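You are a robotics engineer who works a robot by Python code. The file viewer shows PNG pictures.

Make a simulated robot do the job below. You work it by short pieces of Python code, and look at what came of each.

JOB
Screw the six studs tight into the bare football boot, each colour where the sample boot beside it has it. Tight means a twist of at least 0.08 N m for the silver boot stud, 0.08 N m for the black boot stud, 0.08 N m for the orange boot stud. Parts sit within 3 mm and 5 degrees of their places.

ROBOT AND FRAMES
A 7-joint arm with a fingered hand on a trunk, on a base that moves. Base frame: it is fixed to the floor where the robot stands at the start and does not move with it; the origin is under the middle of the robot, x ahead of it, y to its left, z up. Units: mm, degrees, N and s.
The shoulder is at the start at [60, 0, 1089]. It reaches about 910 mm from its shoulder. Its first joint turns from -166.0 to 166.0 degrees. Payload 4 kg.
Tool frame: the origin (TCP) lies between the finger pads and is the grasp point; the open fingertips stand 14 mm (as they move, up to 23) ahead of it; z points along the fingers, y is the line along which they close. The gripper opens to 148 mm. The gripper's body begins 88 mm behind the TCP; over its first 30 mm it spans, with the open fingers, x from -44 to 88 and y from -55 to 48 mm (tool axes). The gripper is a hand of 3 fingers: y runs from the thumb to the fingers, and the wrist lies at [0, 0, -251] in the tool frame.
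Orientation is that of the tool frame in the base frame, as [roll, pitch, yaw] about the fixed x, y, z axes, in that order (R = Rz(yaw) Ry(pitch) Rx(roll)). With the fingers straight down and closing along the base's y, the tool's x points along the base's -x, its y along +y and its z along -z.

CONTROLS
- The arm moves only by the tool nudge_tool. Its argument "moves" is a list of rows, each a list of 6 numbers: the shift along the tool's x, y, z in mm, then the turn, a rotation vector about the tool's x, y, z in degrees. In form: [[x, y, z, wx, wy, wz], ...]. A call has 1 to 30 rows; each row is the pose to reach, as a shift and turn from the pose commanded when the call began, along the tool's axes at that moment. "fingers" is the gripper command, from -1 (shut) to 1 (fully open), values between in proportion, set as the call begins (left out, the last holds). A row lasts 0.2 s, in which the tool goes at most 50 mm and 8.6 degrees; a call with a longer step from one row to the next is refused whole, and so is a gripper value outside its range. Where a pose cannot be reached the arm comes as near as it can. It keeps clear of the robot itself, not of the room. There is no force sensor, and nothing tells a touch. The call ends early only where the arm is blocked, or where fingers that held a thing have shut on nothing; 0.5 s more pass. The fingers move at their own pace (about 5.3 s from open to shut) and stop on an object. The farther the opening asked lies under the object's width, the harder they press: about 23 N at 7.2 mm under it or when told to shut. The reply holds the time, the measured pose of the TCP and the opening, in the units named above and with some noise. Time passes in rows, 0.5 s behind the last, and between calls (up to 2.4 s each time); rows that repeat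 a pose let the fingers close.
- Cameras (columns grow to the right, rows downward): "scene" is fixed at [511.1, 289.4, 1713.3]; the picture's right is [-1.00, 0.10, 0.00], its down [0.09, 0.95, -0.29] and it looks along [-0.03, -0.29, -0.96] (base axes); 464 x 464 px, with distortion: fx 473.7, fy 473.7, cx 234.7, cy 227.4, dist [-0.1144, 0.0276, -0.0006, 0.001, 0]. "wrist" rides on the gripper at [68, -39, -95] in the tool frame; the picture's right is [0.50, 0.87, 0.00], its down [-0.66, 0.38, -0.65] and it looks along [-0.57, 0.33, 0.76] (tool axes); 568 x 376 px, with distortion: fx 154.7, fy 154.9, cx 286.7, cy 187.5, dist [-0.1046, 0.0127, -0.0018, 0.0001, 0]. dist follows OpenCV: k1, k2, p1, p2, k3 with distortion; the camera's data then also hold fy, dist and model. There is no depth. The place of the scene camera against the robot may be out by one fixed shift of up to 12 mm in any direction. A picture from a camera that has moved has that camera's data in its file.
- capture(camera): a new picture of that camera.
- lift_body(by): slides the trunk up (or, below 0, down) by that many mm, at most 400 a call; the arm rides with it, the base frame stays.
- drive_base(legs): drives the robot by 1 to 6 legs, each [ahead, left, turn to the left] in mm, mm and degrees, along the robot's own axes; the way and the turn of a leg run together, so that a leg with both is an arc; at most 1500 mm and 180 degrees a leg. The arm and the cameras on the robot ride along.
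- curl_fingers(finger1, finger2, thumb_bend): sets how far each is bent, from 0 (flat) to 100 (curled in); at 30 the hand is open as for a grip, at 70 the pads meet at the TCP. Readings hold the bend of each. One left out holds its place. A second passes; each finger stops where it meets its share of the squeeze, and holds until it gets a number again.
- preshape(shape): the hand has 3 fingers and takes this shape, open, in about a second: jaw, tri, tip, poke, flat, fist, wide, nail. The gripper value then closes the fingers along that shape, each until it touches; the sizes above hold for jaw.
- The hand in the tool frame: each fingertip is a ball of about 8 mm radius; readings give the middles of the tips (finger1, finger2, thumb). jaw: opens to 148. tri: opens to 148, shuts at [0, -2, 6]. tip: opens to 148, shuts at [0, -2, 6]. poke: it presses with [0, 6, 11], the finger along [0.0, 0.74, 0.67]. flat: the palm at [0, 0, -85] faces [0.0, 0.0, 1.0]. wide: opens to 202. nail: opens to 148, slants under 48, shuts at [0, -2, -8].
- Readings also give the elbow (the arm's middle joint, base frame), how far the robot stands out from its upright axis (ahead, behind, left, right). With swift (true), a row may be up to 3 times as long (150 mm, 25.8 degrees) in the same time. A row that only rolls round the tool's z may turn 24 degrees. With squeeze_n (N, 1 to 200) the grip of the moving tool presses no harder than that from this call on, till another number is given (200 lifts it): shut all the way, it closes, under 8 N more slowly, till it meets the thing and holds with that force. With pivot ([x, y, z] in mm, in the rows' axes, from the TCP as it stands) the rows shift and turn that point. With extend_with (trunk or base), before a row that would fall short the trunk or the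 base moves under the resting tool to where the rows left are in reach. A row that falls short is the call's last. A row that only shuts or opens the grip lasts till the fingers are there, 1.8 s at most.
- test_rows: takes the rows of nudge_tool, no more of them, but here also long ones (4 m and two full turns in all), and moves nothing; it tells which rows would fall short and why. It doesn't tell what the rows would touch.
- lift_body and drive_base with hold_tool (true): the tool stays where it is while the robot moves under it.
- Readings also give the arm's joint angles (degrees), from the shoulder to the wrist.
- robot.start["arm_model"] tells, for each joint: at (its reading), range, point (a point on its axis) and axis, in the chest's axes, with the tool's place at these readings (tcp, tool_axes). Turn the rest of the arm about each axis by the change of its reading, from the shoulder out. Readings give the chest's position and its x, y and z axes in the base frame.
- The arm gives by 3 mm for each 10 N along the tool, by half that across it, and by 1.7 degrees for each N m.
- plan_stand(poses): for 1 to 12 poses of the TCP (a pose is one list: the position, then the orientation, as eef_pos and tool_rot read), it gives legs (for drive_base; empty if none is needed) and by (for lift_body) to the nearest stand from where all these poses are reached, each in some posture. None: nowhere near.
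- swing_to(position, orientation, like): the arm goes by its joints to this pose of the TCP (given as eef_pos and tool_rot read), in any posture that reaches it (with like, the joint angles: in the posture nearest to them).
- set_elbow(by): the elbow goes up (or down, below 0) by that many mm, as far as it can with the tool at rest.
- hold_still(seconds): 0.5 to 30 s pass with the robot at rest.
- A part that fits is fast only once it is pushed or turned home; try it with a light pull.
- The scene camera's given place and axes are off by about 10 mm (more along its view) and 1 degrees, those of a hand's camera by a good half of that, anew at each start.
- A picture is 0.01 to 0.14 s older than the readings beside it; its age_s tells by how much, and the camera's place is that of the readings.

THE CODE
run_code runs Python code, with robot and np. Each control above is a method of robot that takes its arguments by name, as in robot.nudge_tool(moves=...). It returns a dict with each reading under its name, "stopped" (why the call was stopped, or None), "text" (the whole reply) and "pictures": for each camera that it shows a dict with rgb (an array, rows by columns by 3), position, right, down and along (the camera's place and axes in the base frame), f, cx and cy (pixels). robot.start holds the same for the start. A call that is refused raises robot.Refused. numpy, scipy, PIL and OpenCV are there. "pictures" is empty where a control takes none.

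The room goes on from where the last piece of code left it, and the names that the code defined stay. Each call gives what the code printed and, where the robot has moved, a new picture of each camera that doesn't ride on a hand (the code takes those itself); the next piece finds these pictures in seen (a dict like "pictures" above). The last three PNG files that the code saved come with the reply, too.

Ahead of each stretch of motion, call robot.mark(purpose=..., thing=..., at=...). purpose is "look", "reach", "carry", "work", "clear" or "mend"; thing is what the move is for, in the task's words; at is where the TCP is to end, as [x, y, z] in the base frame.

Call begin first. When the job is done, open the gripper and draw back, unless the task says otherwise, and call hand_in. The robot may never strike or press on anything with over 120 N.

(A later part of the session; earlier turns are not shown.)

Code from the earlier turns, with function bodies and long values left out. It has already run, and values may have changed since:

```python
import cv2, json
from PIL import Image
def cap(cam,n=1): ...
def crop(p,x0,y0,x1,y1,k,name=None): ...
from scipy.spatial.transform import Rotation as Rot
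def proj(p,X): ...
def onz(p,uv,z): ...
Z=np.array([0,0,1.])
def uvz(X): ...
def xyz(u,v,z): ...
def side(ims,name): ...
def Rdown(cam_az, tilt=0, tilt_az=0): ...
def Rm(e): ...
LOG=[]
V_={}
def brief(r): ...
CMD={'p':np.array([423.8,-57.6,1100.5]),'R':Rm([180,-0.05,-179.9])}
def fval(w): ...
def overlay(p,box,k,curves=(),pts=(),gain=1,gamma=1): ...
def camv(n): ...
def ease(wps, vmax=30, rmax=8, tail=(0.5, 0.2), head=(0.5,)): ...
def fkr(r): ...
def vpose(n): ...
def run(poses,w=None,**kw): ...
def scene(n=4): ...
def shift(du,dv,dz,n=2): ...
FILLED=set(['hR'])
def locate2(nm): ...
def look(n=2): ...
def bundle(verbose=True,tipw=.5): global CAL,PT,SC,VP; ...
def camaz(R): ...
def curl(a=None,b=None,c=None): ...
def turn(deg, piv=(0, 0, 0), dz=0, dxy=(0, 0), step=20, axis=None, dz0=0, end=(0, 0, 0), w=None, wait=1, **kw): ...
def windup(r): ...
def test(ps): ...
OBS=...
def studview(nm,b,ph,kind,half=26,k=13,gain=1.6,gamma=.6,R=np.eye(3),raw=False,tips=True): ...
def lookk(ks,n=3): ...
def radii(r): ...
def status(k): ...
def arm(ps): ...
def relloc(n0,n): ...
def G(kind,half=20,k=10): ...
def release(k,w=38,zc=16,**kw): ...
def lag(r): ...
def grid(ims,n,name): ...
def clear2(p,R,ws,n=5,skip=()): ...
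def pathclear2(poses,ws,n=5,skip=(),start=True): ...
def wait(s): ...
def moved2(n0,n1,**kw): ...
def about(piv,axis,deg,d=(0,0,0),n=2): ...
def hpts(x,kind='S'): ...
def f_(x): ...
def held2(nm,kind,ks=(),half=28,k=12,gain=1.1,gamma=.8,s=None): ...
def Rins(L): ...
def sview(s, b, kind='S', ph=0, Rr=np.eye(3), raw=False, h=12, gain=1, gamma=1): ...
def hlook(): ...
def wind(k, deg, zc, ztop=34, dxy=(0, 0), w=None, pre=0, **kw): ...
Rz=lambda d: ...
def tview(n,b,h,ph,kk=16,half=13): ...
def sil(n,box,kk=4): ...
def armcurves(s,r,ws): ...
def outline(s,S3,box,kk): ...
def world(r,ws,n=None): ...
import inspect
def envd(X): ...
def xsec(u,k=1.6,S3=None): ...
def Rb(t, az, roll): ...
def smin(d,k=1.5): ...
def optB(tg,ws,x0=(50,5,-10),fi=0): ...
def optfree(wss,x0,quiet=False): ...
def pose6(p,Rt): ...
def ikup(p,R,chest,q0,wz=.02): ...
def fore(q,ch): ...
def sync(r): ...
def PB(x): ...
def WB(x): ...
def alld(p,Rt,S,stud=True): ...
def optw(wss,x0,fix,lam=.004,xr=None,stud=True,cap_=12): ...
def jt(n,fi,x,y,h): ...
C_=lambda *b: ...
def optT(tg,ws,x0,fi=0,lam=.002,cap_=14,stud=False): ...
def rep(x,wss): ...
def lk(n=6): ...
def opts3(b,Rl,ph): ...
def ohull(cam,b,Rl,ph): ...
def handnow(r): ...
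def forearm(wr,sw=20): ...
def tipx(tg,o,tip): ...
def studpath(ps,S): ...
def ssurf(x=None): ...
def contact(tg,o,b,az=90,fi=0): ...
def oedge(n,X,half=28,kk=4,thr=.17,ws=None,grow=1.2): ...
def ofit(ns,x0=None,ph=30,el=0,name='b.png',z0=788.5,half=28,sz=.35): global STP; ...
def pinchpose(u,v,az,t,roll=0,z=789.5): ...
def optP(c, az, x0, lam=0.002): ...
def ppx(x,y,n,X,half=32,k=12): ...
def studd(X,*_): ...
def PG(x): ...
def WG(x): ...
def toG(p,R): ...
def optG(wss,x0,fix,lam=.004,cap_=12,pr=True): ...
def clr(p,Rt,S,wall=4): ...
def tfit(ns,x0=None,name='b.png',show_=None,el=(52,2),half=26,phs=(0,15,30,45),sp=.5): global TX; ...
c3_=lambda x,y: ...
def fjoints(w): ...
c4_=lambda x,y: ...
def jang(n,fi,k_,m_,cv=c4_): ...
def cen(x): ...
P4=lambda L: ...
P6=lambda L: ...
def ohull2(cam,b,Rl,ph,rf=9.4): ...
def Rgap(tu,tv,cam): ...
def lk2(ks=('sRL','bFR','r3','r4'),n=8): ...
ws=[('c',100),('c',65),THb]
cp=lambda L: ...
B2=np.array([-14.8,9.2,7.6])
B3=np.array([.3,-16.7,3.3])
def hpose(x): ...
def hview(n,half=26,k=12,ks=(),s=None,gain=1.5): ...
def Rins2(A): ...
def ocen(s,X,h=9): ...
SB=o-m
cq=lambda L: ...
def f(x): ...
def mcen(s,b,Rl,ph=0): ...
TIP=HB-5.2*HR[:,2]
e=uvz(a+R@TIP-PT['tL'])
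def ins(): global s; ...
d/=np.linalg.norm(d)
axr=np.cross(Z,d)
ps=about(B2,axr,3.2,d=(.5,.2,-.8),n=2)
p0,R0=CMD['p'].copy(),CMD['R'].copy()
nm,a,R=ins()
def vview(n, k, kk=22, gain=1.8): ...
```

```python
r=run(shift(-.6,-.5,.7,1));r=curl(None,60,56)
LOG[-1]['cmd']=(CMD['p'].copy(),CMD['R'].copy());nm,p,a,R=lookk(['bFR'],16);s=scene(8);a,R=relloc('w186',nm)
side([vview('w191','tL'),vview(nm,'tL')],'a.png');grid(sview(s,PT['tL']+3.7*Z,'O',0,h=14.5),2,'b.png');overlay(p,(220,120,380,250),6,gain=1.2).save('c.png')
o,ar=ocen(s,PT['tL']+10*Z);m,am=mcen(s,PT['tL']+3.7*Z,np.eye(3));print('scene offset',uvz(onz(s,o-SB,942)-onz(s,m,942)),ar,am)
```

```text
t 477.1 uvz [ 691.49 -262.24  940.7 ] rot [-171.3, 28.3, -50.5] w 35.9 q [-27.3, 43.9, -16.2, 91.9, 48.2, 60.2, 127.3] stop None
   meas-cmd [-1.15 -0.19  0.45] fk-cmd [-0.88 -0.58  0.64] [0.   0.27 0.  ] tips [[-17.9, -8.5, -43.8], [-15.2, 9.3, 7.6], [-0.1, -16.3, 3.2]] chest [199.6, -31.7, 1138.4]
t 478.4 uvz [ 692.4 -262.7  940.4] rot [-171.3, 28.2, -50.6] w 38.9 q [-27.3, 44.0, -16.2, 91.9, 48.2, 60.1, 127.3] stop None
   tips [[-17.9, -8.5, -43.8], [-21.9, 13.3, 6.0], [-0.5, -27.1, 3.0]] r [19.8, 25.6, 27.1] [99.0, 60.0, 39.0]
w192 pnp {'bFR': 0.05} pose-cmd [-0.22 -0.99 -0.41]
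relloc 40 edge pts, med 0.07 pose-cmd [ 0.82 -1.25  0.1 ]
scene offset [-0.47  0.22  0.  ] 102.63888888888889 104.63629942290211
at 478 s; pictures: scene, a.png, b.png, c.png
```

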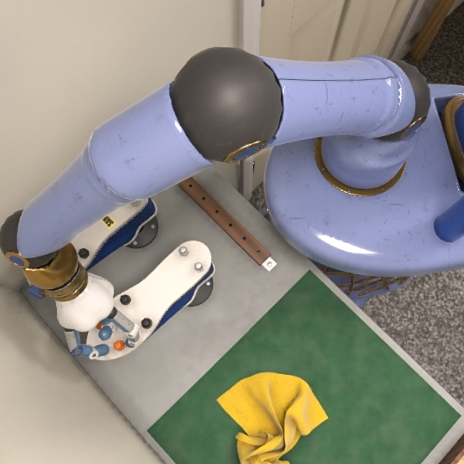

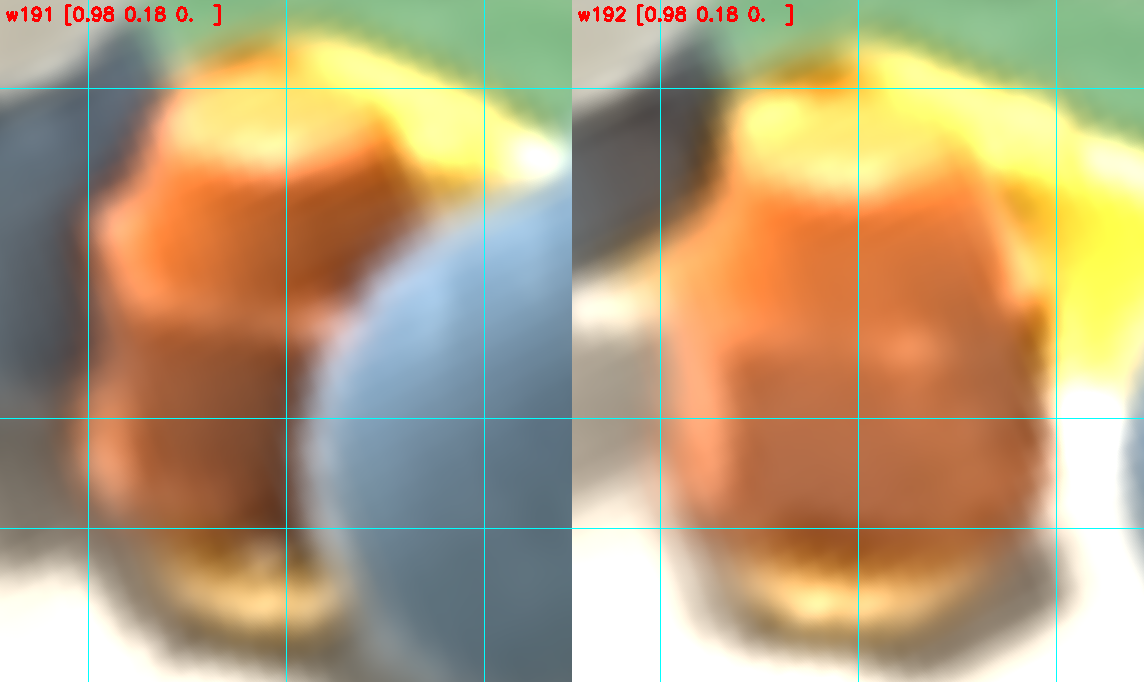

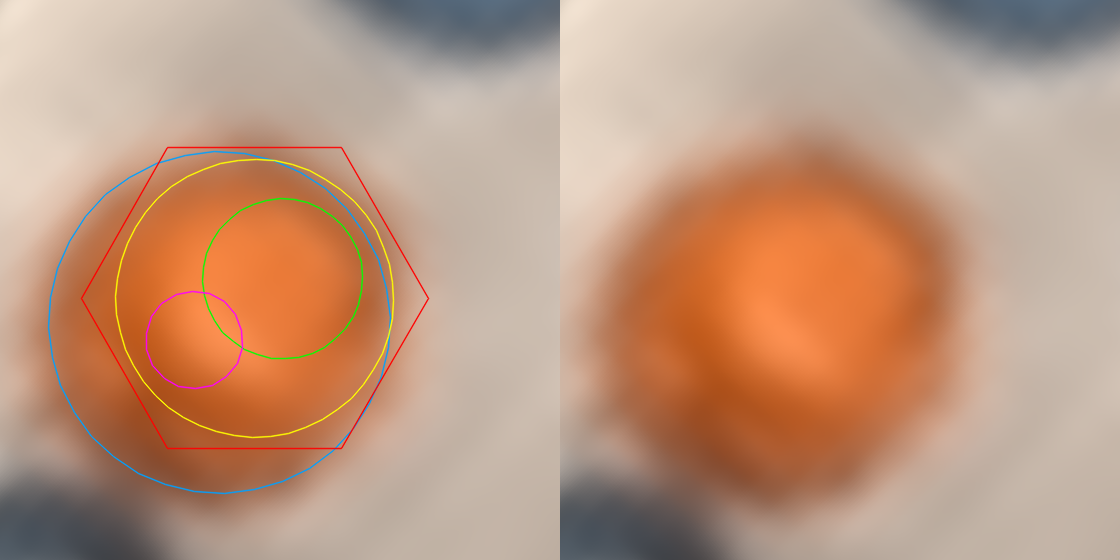

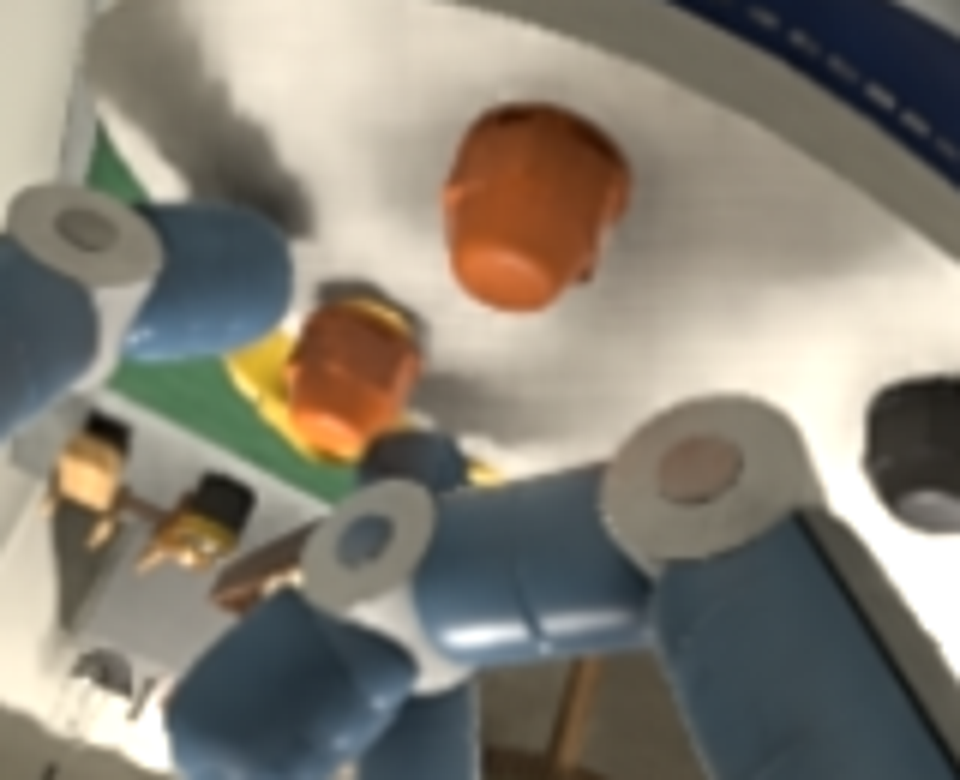

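```python
k='tL';robot.mark(purpose='work',thing='orange boot stud',at=list(PT[k]+15.5*Z))
p0=CMD['p'].copy();ps=ease([(p0+xyz(0,2,21),None,12),(PT[k]+xyz(-.3,.5,38),Rdown(325,1.2,180))],rmax=8.4,tail=(.6,));print(len(ps),pathclear2(ps[1:],C_(100,60,58),start=False));arm(ps);assert test(ps)
r=run(ps);print(r["joints allow a turn about the tool's z of"])
nm,p,a,R=look(4);s=scene(4);overlay(p,(200,80,400,250),5,gain=1.1).save('c.png');side(studview(nm,PT[k]+3.7*Z,camaz(R),'O',**G('O')),'a.png')
```

```text
8 [(17.9, 'bare', 'th 3.0', 0), (22.4, 'studs', 'f2 3.0', 5), (31.0, 'back wall', 'cam', 5), (89.3, 'sample', 'cam', 0), (108.0, 'side wall', 'palm z-251', 0)]
4 [-38.  40. -21.  90.  34.  58. 131.] 0.0 elbow [ 427. -201. 1374.] wrist [ 681. -319. 1207.]
7 [-49.  40. -26.  90.  21.  54. 133.] 0.0 elbow [ 423. -157. 1376.] wrist [ 693. -251. 1219.]
every row is in reach
fingertips at the last pose, as now bent (base frame): [[690.0, 251.0, 1012.0], [678.0, 234.0, 962.0], [715.0, 260.0, 966.0]]
t 480.5 uvz [ 697.35 -251.45  966.3 ] rot [-178.8, -0.6, -26.7] w 40.3 q [-48.8, 39.8, -25.8, 89.9, 20.5, 53.6, 133.1] stop None
   meas-cmd [-0.5  -0.79 -2.06] fk-cmd [ 0.59 -0.84 -0.63] [-0.02 -0.18 -0.09] tips [[-17.9, -8.5, -43.8], [-21.9, 13.3, 6.0], [0.1, -31.1, 3.0]] chest [199.8, -32.0, 1138.5]
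[60.0, -360.0]
w193 locate {'tL': 4.85} pose-cmd [ 0.28 -0.4  -1.23] [-0.03 -0.15 -0.05]
at 480 s; pictures: scene, c.png, a.png
```

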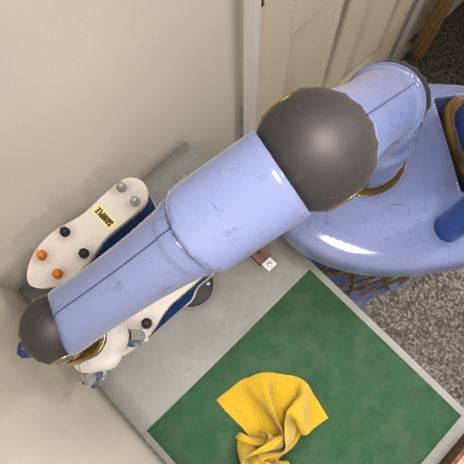

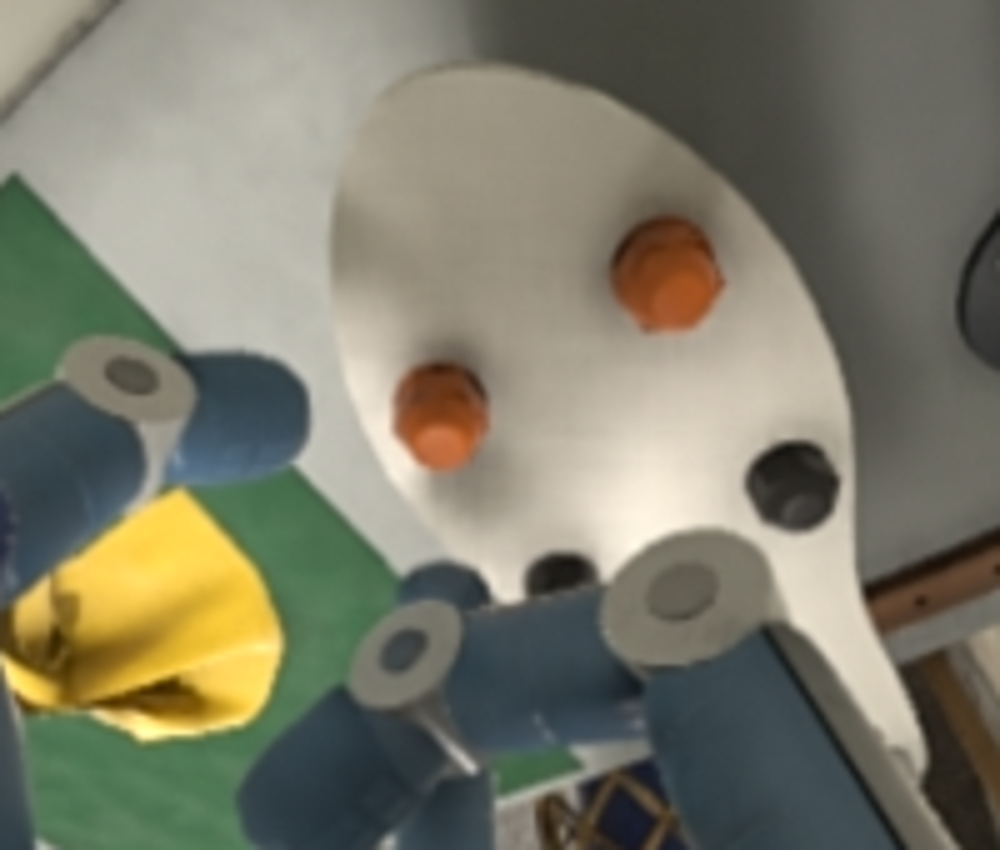

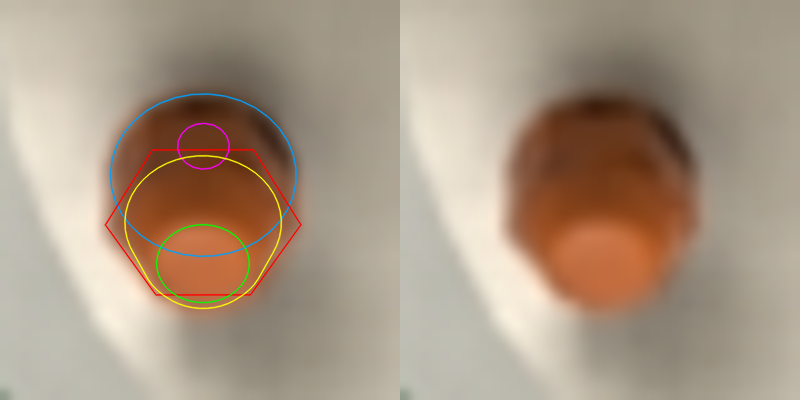

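```python
FILLED.add('tL')
r=wind(k,300,32,ztop=38,w=33);print(r['shape'],r['bend'],radii(r))
nm=status(k);overlay(V_[nm],(200,80,400,250),5,gain=1.1).save('c.png');side(studview(nm,PT[k]+3.7*Z,camaz(VP[nm][1]),'O',**G('O')),'a.png')
```

```text
t 484.1 uvz [ 697.95 -251.66  961.4 ] rot [-179.1, 0.8, -86.6] w 32.9 q [-2.7, 45.3, 42.6, 90.1, -34.8, 57.2, -127.8] stop None
   [[21.1, 11.7, 6.0], [-20.5, 11.9, 5.9], [0.1, -24.7, 5.9]]
jaw [61.0, 61.0, 61.0] [24.13 23.7  24.7 ]
w194 no fixed holes seen
tcp-socket [-0.2  -0.05 31.44] 265.03789103657454 windup,r,z (0.3, 24.2, 5.9)
at 484 s; pictures: scene, c.png, a.png
```

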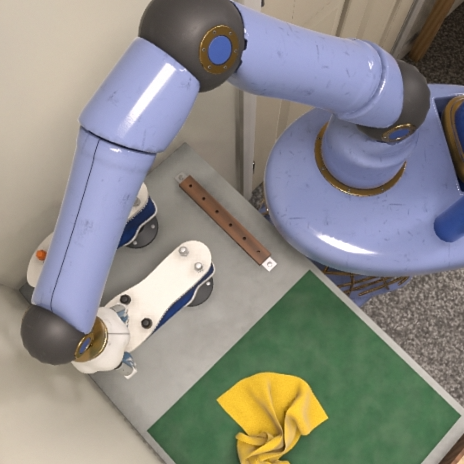

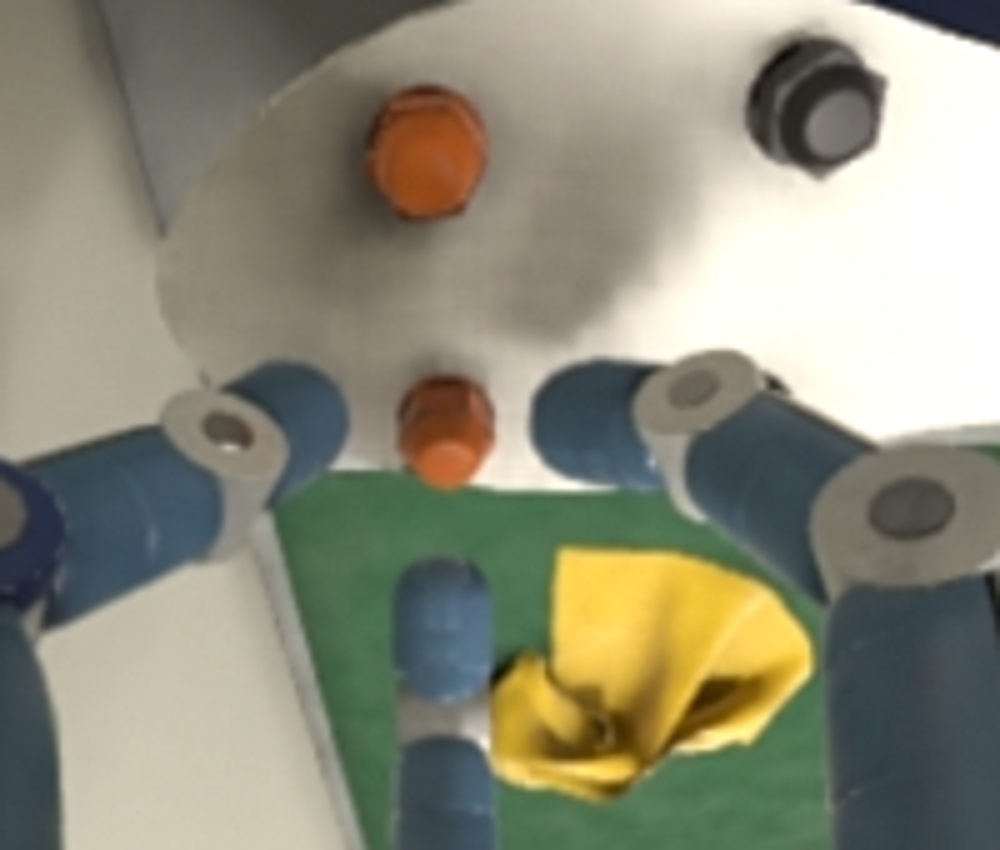

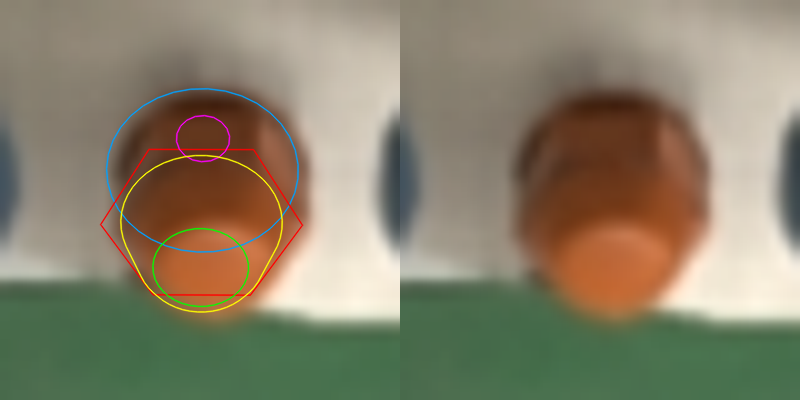

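```python
print('elbow',uvz(LOG[-1]['elbow']));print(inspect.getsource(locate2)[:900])
for ref in ('w83','w82'):a,R=relloc(ref,nm);print(uvz(a-PT[k]))
e=uvz(a-PT[k]);r=run([(CMD['p']+xyz(-e[0]*g,-e[1]*g,(16-e[2])*f),CMD['R'].copy()) for f,g in((.45,.6),(.85,1),(1,1))],squeeze_n=7)
nm=status(k);a,R=relloc('w83',nm);print(uvz(a-PT[k]));side(studview(nm,PT[k]+3.7*Z,camaz(R),'O',half=30,k=10,gain=1.2,gamma=1),'a.png')
```

```text
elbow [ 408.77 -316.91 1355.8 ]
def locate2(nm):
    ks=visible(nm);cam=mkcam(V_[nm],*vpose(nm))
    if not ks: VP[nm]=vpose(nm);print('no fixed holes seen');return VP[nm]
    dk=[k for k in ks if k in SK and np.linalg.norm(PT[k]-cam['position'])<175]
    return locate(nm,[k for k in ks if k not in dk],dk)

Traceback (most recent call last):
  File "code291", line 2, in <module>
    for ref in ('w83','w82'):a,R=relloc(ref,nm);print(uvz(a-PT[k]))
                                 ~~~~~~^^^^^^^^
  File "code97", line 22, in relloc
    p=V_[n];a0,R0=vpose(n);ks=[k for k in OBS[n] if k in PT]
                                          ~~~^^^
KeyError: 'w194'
at 484 s; pictures: none, as the robot has not moved
```

```python
def rl(nm,refs):
    OBS.setdefault(nm,{});As=[];Rs=[]
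    for ref in refs:
        a,R=relloc(ref,nm);As.append(a);Rs.append(R)
    VP[nm]=(np.mean(As,0),Rot.from_matrix(Rs).mean().as_matrix());print('tcp-socket',uvz(np.array(As)-PT[k]).round(1).tolist());return VP[nm]
a,R=rl(nm,('w83','w82'))
e=uvz(a-PT[k]);assert np.hypot(*e[:2])<2.5
r=run([(CMD['p']+xyz(-e[0]*g,-e[1]*g,(16-e[2])*f),CMD['R'].copy()) for f,g in((.45,.6),(.85,1),(1,1))],squeeze_n=7)
nm=status(k);a,R=rl(nm,('w83','w82'));side(studview(nm,PT[k]+3.7*Z,camaz(R),'O',half=30,k=10,gain=1.2,gamma=1),'a.png')
```

```text
relloc 28 edge pts, med 0.17 pose-cmd [-0.27 -1.41 -0.43]
relloc 31 edge pts, med 0.16 pose-cmd [-0.46 -1.62 -0.41]
tcp-socket [[-0.6, -0.9, 31.6], [-0.8, -1.1, 31.6]]
t 485.0 uvz [ 699.67 -249.33  945.5 ] rot [-179.0, 0.7, -86.7] w 32.9 q [-3.4, 46.8, 41.6, 90.5, -35.9, 55.4, -126.9] stop None
   meas-cmd [ 1.15  0.31 -1.27] fk-cmd [ 0.24 -0.32 -1.71] [ 0.01 -0.01 -0.04] tips [[21.1, 11.7, 6.0], [-20.5, 11.9, 5.9], [0.1, -24.7, 5.9]] chest [199.8, -31.8, 1138.5]
w195 no fixed holes seen
tcp-socket [ 1.12  1.14 14.84] 264.9595843812971 windup,r,z (0.3, 24.2, 5.9)
relloc 15 edge pts, med 0.16 pose-cmd [ 0.46 -0.87 -0.84]
relloc 18 edge pts, med 0.13 pose-cmd [ 0.08 -1.4  -1.33]
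tcp-socket [[0.8, 0.6, 15.6], [0.4, 0.1, 15.1]]
at 485 s; pictures: scene, a.png
```

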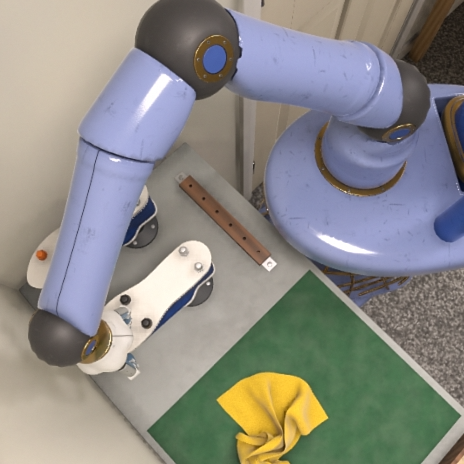

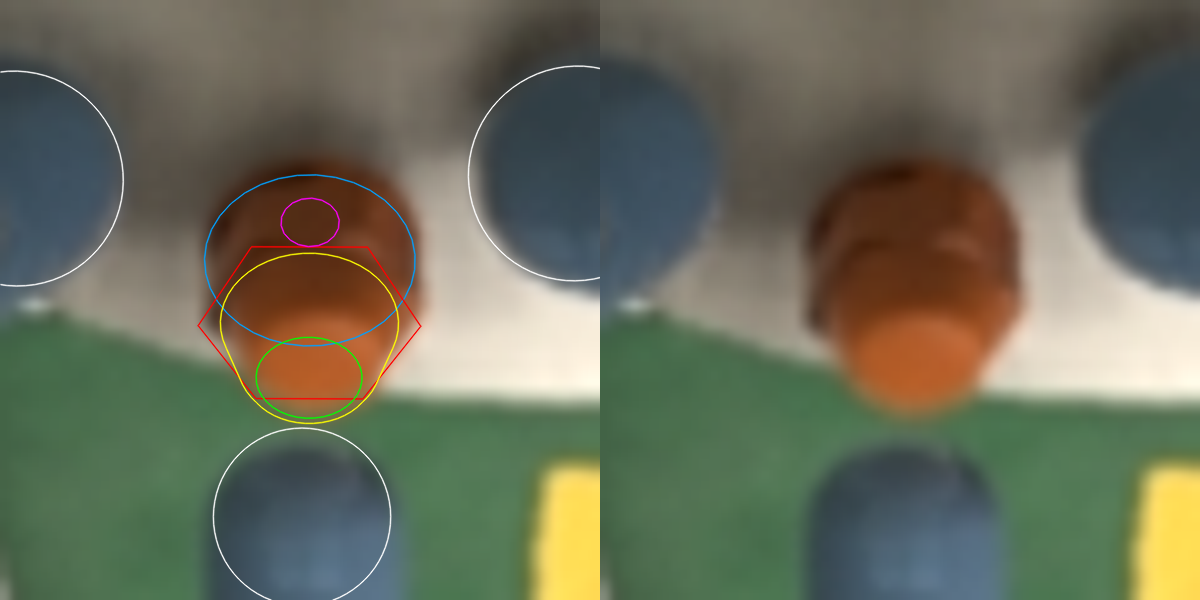

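```python
def screw(deg,dxy=(0,0),dz0=-.6,dz=-1.2,w=8,nw=4,step=21,**kw):
    n=int(np.ceil((deg-24)/step));st=np.r_[8,8,np.full(n,(deg-24)/n),8];p0,R0=CMD['p'].copy(),CMD['R'].copy()
    seq=[(0,0)]*nw+[(t,dz*t/deg+dz0*min(1,(i+1)/2)) for i,t in enumerate(np.cumsum(st))]
    rows=[[float(q) for q in np.r_[R0.T@xyz(*dxy,z),0,0,t]] for t,z in seq];t=robot.test_rows(moves=rows)['text'];assert t.startswith('every row'),t
    r=robot.nudge_tool(moves=rows,fingers=fval(w),**kw)
    CMD['p']=p0+xyz(*dxy,dz+dz0);CMD['R']=R0@Rot.from_rotvec([0,0,deg],degrees=True).as_matrix();r['cmd']=(CMD['p'].copy(),CMD['R'].copy());r.pop('pictures',None);brief(r)
    print('  ',r['fingertips'],'windup',windup(r),'lag',lag(r),'fk-cmd',uvz(fkr(r)[0]-CMD['p']),'elbow',uvz(r['elbow']));assert not r['stopped'],r['text'];return r
robot.mark(purpose='work',thing='orange boot stud',at=list(PT[k]+14*Z))
r=screw(356,dxy=(-.9,-.9),dz0=-.6)
nm=status(k);a,R=VP[nm];side(studview(nm,PT[k]+2.4*Z,camaz(R),'O',half=30,k=10,gain=1.2,gamma=1),'a.png')
```

```text
t 490.1 uvz [ 698.01 -250.94  945.8 ] rot [-179.2, 0.4, -83.0] w 16.1 q [-64.6, 51.4, -51.9, 90.5, 45.4, 59.9, 173.0] stop None
   [[12.3, 7.4, 4.3], [-13.0, 7.7, 4.8], [0.2, -13.8, 5.2]] windup (-0.4, 14.4, 4.8) lag [-0.35, -0.35] fk-cmd [ 0.04 -1.01  0.3 ] elbow [ 446.41  -88.99 1330.7 ]
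w196 no fixed holes seen
tcp-socket [ 0.05 -0.23 14.84] 268.65007876058667 windup,r,z (-0.4, 14.4, 4.8)
at 490 s; pictures: scene, a.png
```

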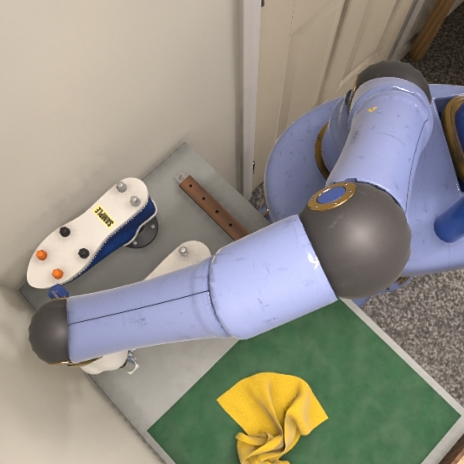

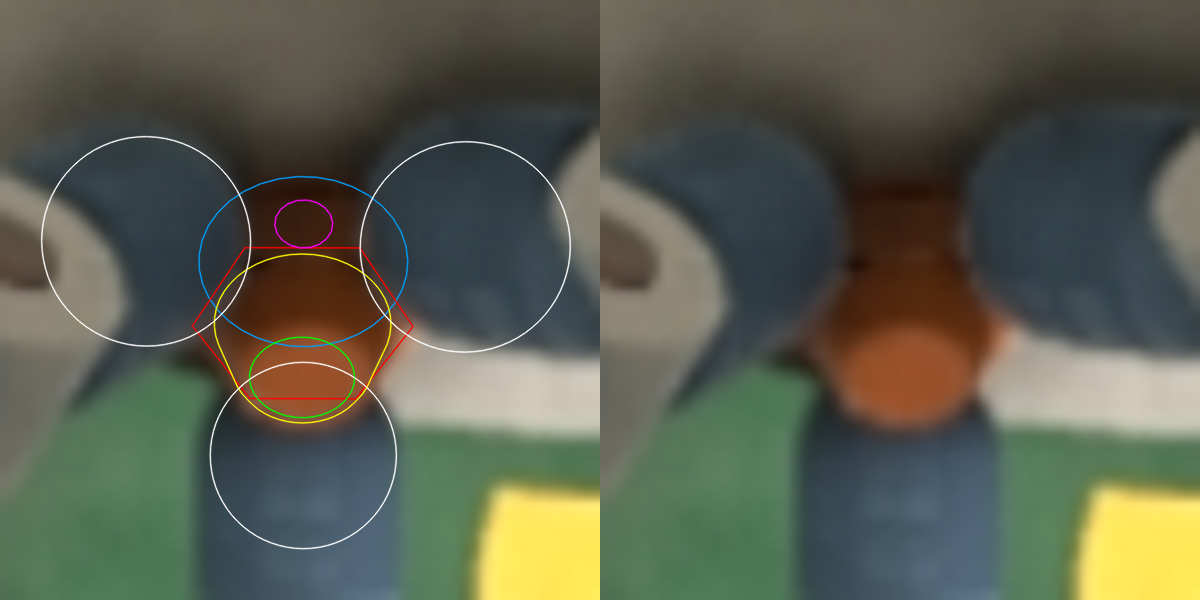

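```python
release(k,33,15.6);r=turn(-356,dz0=-.4,step=23.9);print('elbow',uvz(r['elbow']))
nm=status(k);V_[nm]['rgb']=cap('wrist',12)['rgb'];a,R=rl(nm,('w195',));s=scene(6)
side([vview('w195',k,gain=1.5),vview(nm,k,gain=1.5)],'a.png');side([overlay(V_[n],(220,80,380,220),4,gain=1.2) for n in('w195',nm)],'b.png')
```

```text
t 491.2 uvz [ 698.58 -250.38  946.4 ] rot [-179.0, 0.5, -82.7] w 32.6 q [-64.6, 51.4, -51.8, 90.5, 45.3, 59.8, 172.8] stop None
   meas-cmd [0.96 0.16 0.44] fk-cmd [ 1.12 -1.02 -0.44] [-0.2   0.17 -0.03] tips [[21.3, 12.5, 5.5], [-21.2, 11.2, 6.5], [-0.5, -23.3, 5.3]] chest [200.7, -31.8, 1139.1]
t 495.0 uvz [ 698.52 -249.82  946.1 ] rot [-179.1, 0.7, -86.7] w 33.1 q [-10.3, 43.2, 30.4, 90.7, -25.8, 52.1, -133.9] stop None
   fk-cmd [ 0.48  0.14 -0.66] [0.08 0.11 0.2 ] tips [[21.3, 12.5, 5.5], [-22.1, 11.8, 6.4], [-0.4, -25.7, 6.4]] [61.0, 61.0, 61.0]
elbow [ 415.41 -289.01 1361.5 ]
w197 no fixed holes seen
tcp-socket [ 0.35  0.48 14.64] 265.12124367291045 windup,r,z (-0.5, 25.1, 6.1)
relloc 56 edge pts, med 0.12 pose-cmd [ 0.64 -0.96 -0.32]
tcp-socket [[0.1, -0.3, 14.9]]
at 495 s; pictures: scene, a.png, b.png
```

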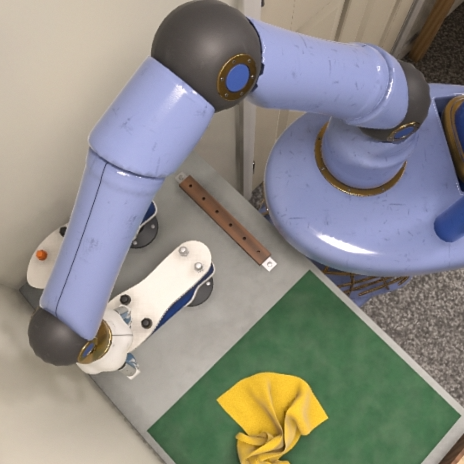

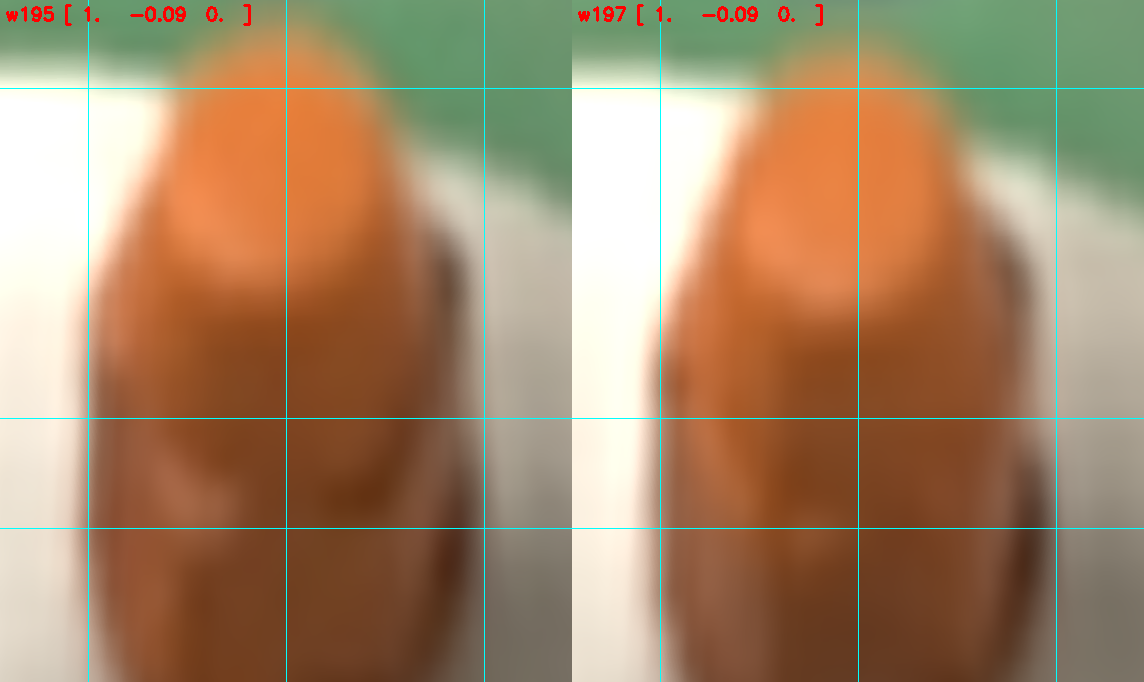

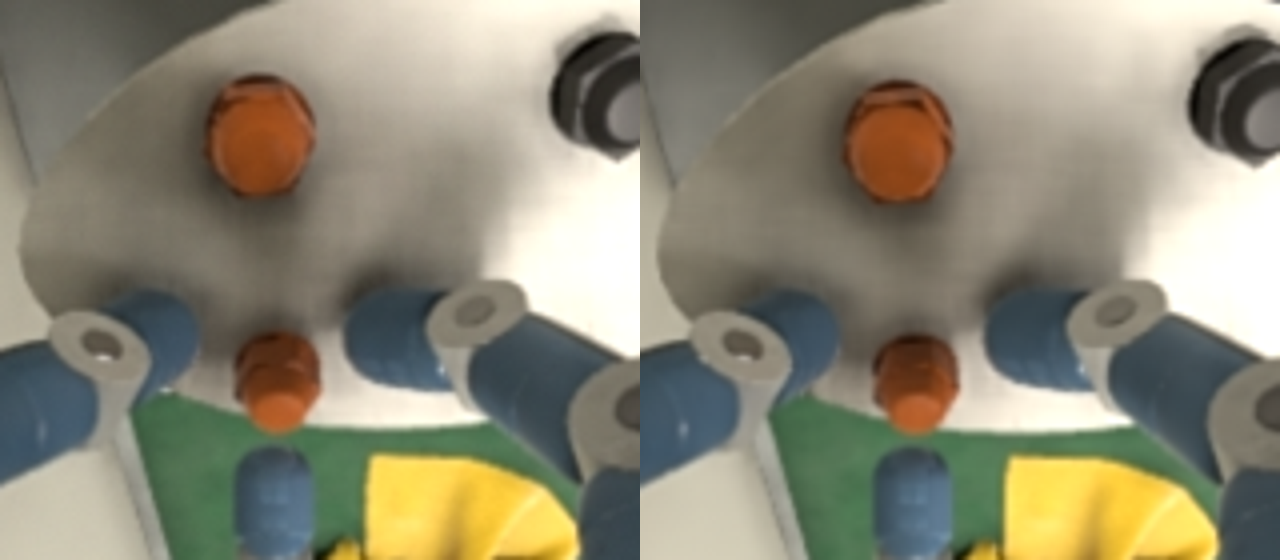

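```python
r=screw(354,dxy=(-.3,0),dz0=-.4,dz=-.8)
nm=status(k);a,R=VP[nm];side(studview(nm,PT[k]+1.1*Z,camaz(R),'O',half=30,k=10,gain=1.4,gamma=1),'c.png')
release(k,34,15.4);r=turn(-354,dz0=-.4,step=23.9);print('elbow',uvz(r['elbow']))
nm=status(k);V_[nm]['rgb']=cap('wrist',12)['rgb'];a,R=rl(nm,('w195',))
side([vview('w195',k,gain=1.5),vview('w197',k,gain=1.5),vview(nm,k,gain=1.5)],'a.png');side(studview(nm,PT[k]+1.1*Z,camaz(R),'O',half=20,k=14,gain=1.7,gamma=1,tips=False),'b.png')
```

```text
t 500.4 uvz [ 696.64 -252.03  945.6 ] rot [-178.8, 0.5, -80.8] w 18.9 q [-64.5, 51.1, -51.4, 91.1, 45.2, 59.0, 170.7] stop None
   [[11.7, 7.1, 4.1], [-14.4, 7.6, 4.9], [0.0, -15.5, 4.9]] windup (-1.2, 15.2, 4.6) lag [-0.09, -0.15] fk-cmd [ 0.37 -1.51 -0.38] elbow [ 446.33  -91.35 1334.2 ]
w198 no fixed holes seen
tcp-socket [-0.5  -1.06 14.05] 270.85469303282144 windup,r,z (-1.2, 15.2, 4.6)
t 501.5 uvz [ 697.17 -251.68  944.6 ] rot [-178.9, 0.3, -80.6] w 33.3 q [-64.6, 50.9, -51.4, 91.2, 45.0, 59.1, 170.7] stop None
   meas-cmd [-0.15 -1.15 -1.16] fk-cmd [-0.43 -1.02 -0.71] [-0.23  0.01  0.03] tips [[18.7, 10.3, 5.0], [-20.0, 11.3, 4.7], [1.2, -24.0, 4.5]] chest [200.7, -31.8, 1139.1]
t 505.0 uvz [ 692.92 -216.44  945.6 ] rot [178.4, -1.8, 150.1] w 33.7 q [-32.2, 38.6, 1.6, 92.2, 1.8, 48.6, -27.6] stop stopped in row 13: the arm was blocked; the commanded pose is now the measured one
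   fk-cmd [-3.31 34.58 -0.16] [   3.47    2.65 -123.16] tips [[21.7, 13.6, 6.4], [-22.0, 11.8, 5.9], [1.2, -24.0, 4.5]] [61.0, 61.0, 61.0]
time_s: 505.0
eef_pos: [677.7, 260.2, 945.6]
tool_rot: [178.4, -1.8, 150.1]
grip_width: 33.7
shape: jaw
bend: [61.0, 61.0, 61.0]
fingertips: [[21.7, 13.6, 6.4], [-22.0, 11.8, 5.9], [1.2, -24.0, 4.5]]
joint angles: [-32.2, 38.6, 1.6, 92.2, 1.8, 48.6, -27.6]
elbow: [459.6, 98.7, 1379.7]
joints allow a turn about the tool's z of: [240.0, -190.0]
trunk travel left (down, up): [-574.0, 16.0]
robot x, y, heading: [200.6, -29.8, 0.2]
stands out: [546.0, 348.0, 349.0, 323.0]
chest position: [199.3, -29.8, 1138.8]
chest axes: [[1.0, 0.005, 0.0003], [-0.005, 1.0, -0.0007], [-0.0003, 0.0007, 1.0]]
stopped in row 13: the arm was blocked; the commanded pose is now the measured one
Traceback (most recent call last):
  File "code295", line 3, in <module>
    release(k,34,15.4);r=turn(-354,dz0=-.4,step=23.9);print('elbow',uvz(r['elbow']))
                         ~~~~^^^^^^^^^^^^^^^^^^^^^^^^
  File "code61", line 19, in turn
    if r['stopped']:print(r['text']);raise RuntimeError('stopped')
                                     ^^^^^^^^^^^^^^^^^^^^^^^^^^^^^
RuntimeError: stopped
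at 505 s; pictures: scene, c.png
```

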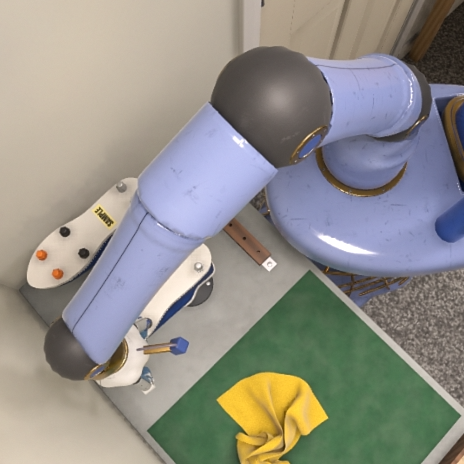

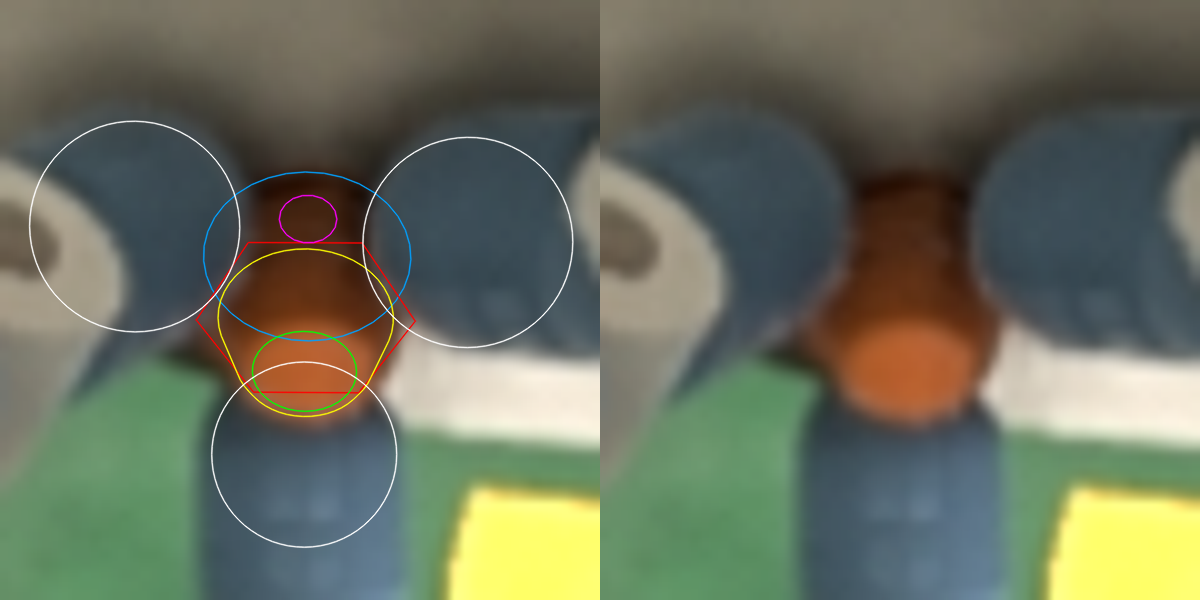

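```python
r=LOG[-1];a,R=fkr(r);CMD['p']=(a*2+np.array(r['eef_pos']))/3;CMD['R']=Rot.from_matrix([R,R,Rm(r['tool_rot'])]).mean().as_matrix();r['cmd']=(CMD['p'].copy(),CMD['R'].copy())
nm=lk(10);s=scene(8);crop(V_[nm],0,0,568,376,2,'a.png');crop(s,20,220,230,410,6,'b.png');print(camaz(R),clear2(a,R,C_(61,61,61),5))
a,R=VP[nm];side(studview(nm,PT[k]+1.1*Z,271,'O',half=30,k=10,gain=1.4,gamma=1),'c.png')
```

```text
w199 tips [[698.2, -191.0, 939.8], [712.8, -232.2, 938.9], [670.9, -224.0, 940.0]]
141.81340785217608 [(1.3, 'bare', 'th 3.0'), (6.9, 'studs', 'th 2.0'), (66.2, 'back wall', 'f2 1.0'), (144.5, 'bare stand', 'th 2.3'), (151.2, 'table', 'th 3.0')]
at 505 s; pictures: a.png, b.png, c.png
```

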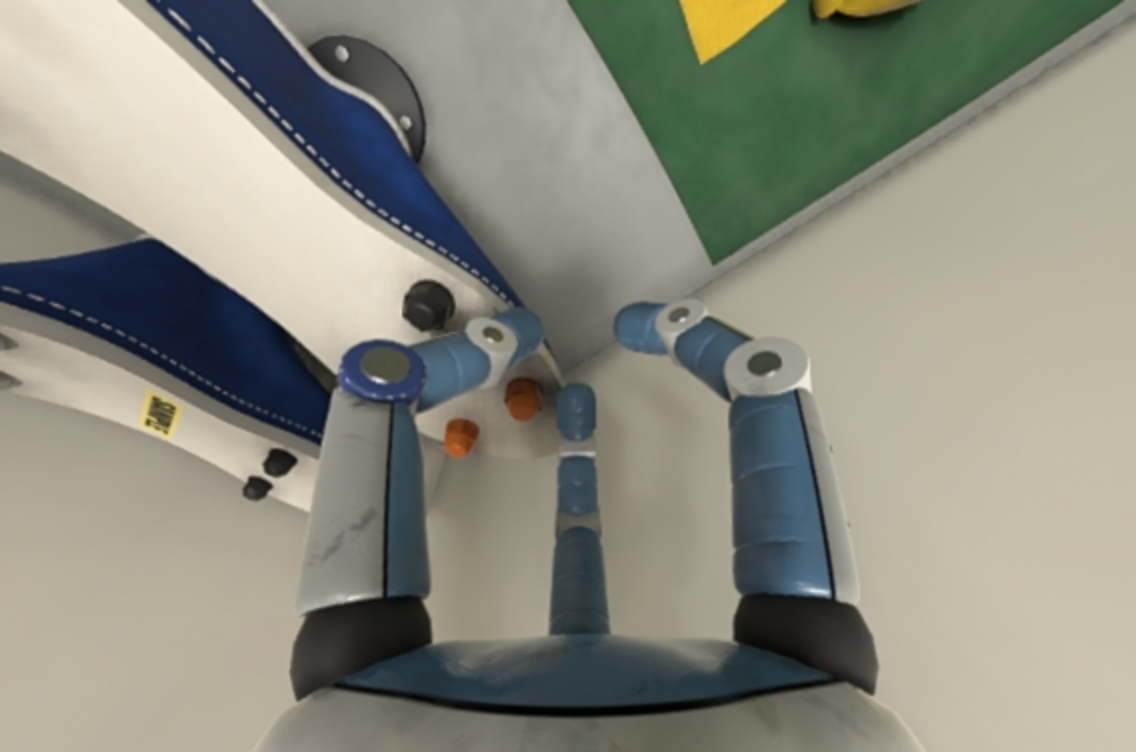

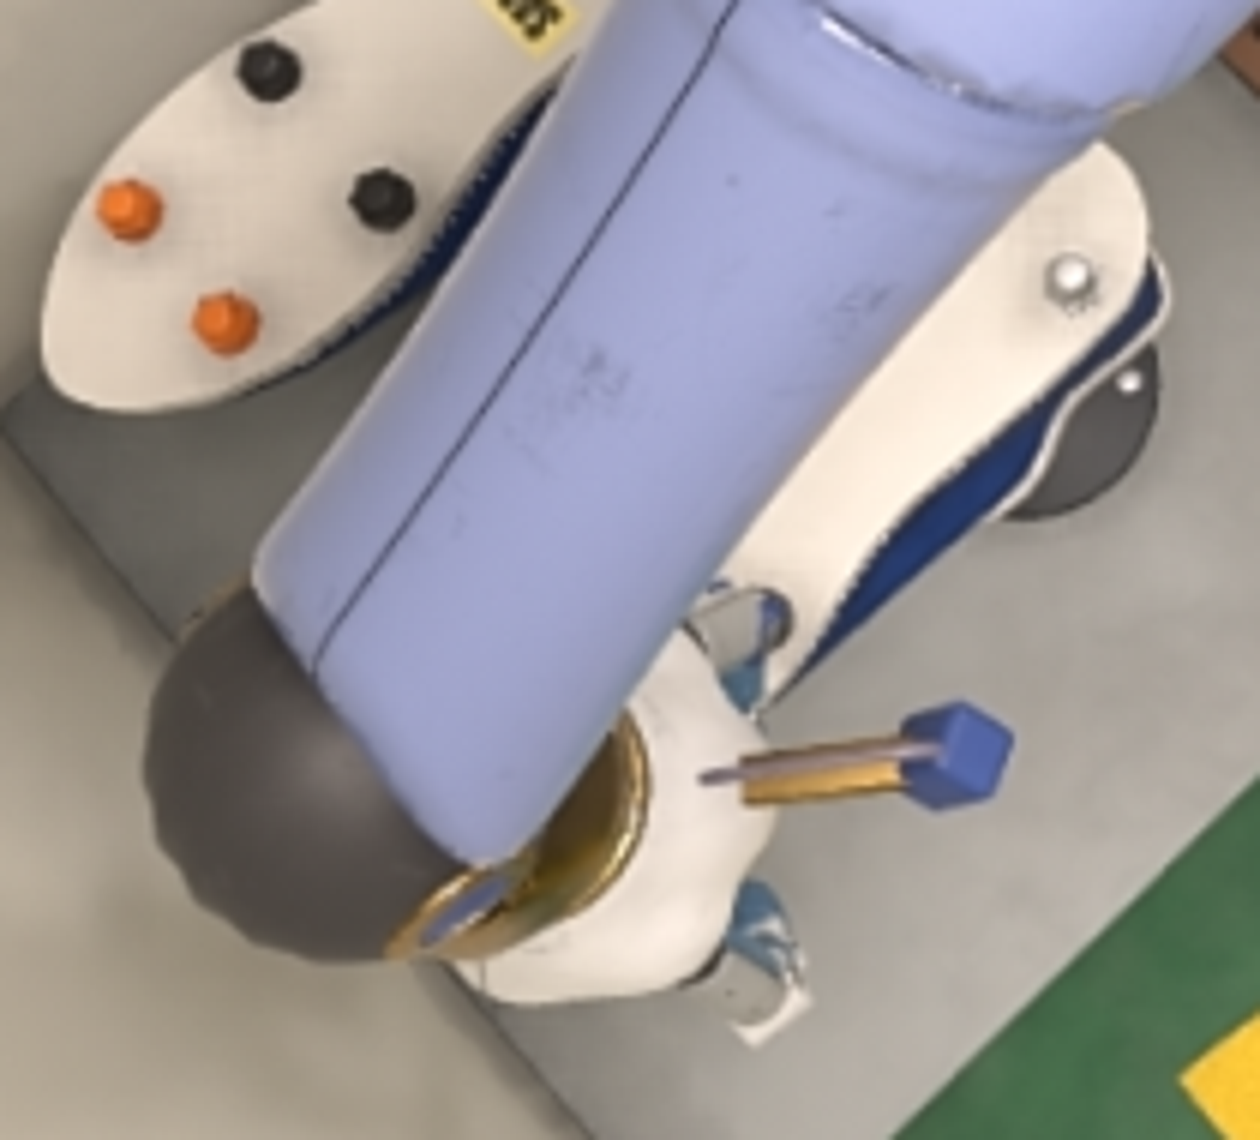

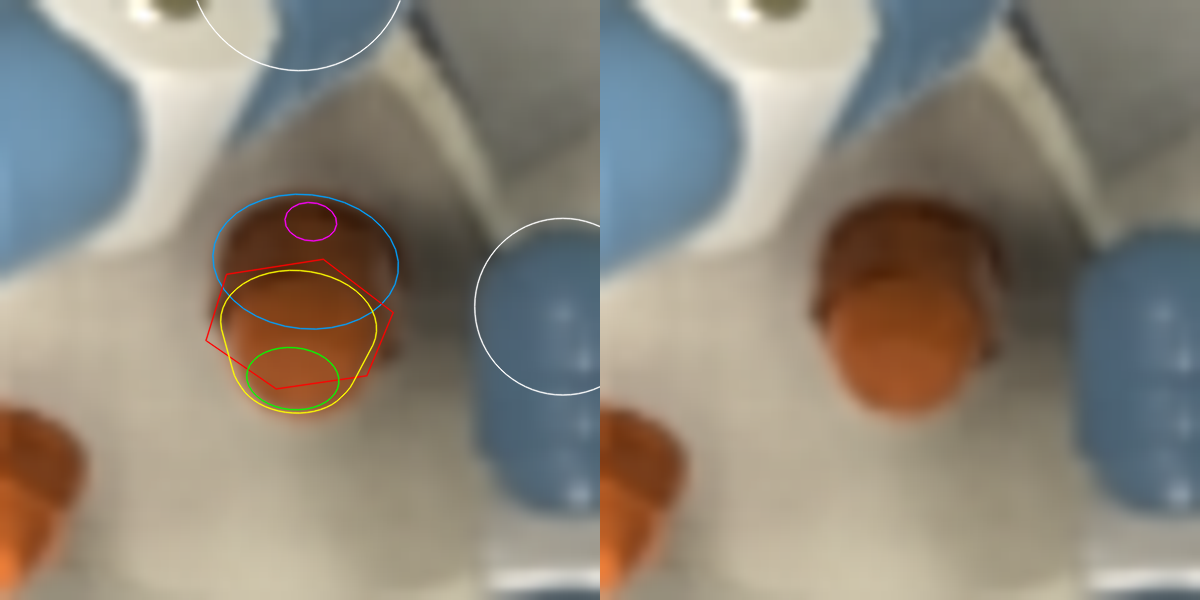

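```python
robot.mark(purpose='mend',thing='orange boot stud',at=list(PT[k]+30*Z))
p0=CMD['p'].copy();ps=ease([(p0+xyz(0,0,21),None,12),(PT[k]+xyz(-.3,.3,37),Rdown(175,1.2,180),14)],rmax=8.4,tail=(.6,));print(len(ps),pathclear2(ps[1:],33,start=False));assert test(ps)
r=run(ps);assert not r['stopped']
r=wind(k,88,30,ztop=37)
nm=status(k);V_[nm]['rgb']=cap('wrist',12)['rgb'];a,R=rl(nm,('w195','w197'));print('elbow',uvz(r['elbow']))
side([vview('w194',k,gain=1.5),vview('w197',k,gain=1.5),vview(nm,k,gain=1.5)],'a.png');side(studview(nm,PT[k]+1.1*Z,camaz(R),'O',half=20,k=14,gain=1.7,gamma=1,tips=False),'b.png');side([overlay(V_[n],(220,80,400,220),4,gain=1.2) for n in('w194',nm)],'c.png')
```

```text
7 [(8.5, 'studs', 'th 3.0', 3), (18.3, 'bare', 'th 3.0', 0), (50.3, 'back wall', 'f2 1.0', 4), (115.8, 'sample', 'th 1.2', 4), (155.8, 'bare stand', 'th 3.0', 0)]
every row is in reach
fingertips at the last pose, as now bent (base frame): [[680.0, 247.0, 960.0], [724.0, 248.0, 961.0], [704.0, 211.0, 961.0]]
t 506.9 uvz [ 697.09 -250.98  967.7 ] rot [179.3, 0.9, -176.9] w 33.7 q [-24.8, 37.5, 8.2, 90.1, -6.2, 51.7, -57.8] stop None
   meas-cmd [-0.77 -0.13  0.34] fk-cmd [-0.32 -0.27 -0.33] [-0.01  0.05 -0.15] tips [[21.7, 13.6, 6.4], [-22.0, 11.8, 5.9], [0.2, -24.3, 6.2]] chest [199.4, -30.3, 1138.8]
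t 508.5 uvz [ 697.06 -251.34  958.9 ] rot [-178.7, 0.6, -88.6] w 33.7 q [-10.7, 41.3, 29.0, 90.4, -23.8, 53.2, -133.4] stop None
   [[21.7, 13.6, 6.4], [-22.0, 11.8, 5.9], [0.2, -24.3, 6.2]]
w200 no fixed holes seen
tcp-socket [-0.33 -0.75 28.66] 263.049828216796 windup,r,z (-1.5, 25.0, 6.2)
relloc 51 edge pts, med 0.11 pose-cmd [ 0.34 -2.17 -0.13]
relloc 53 edge pts, med 0.11 pose-cmd [ 0.03 -2.19 -0.72]
tcp-socket [[0.0, -1.9, 29.9], [-0.3, -1.9, 29.3]]
elbow [ 414.85 -283.6  1369.7 ]
at 509 s; pictures: scene, a.png, b.png, c.png
```

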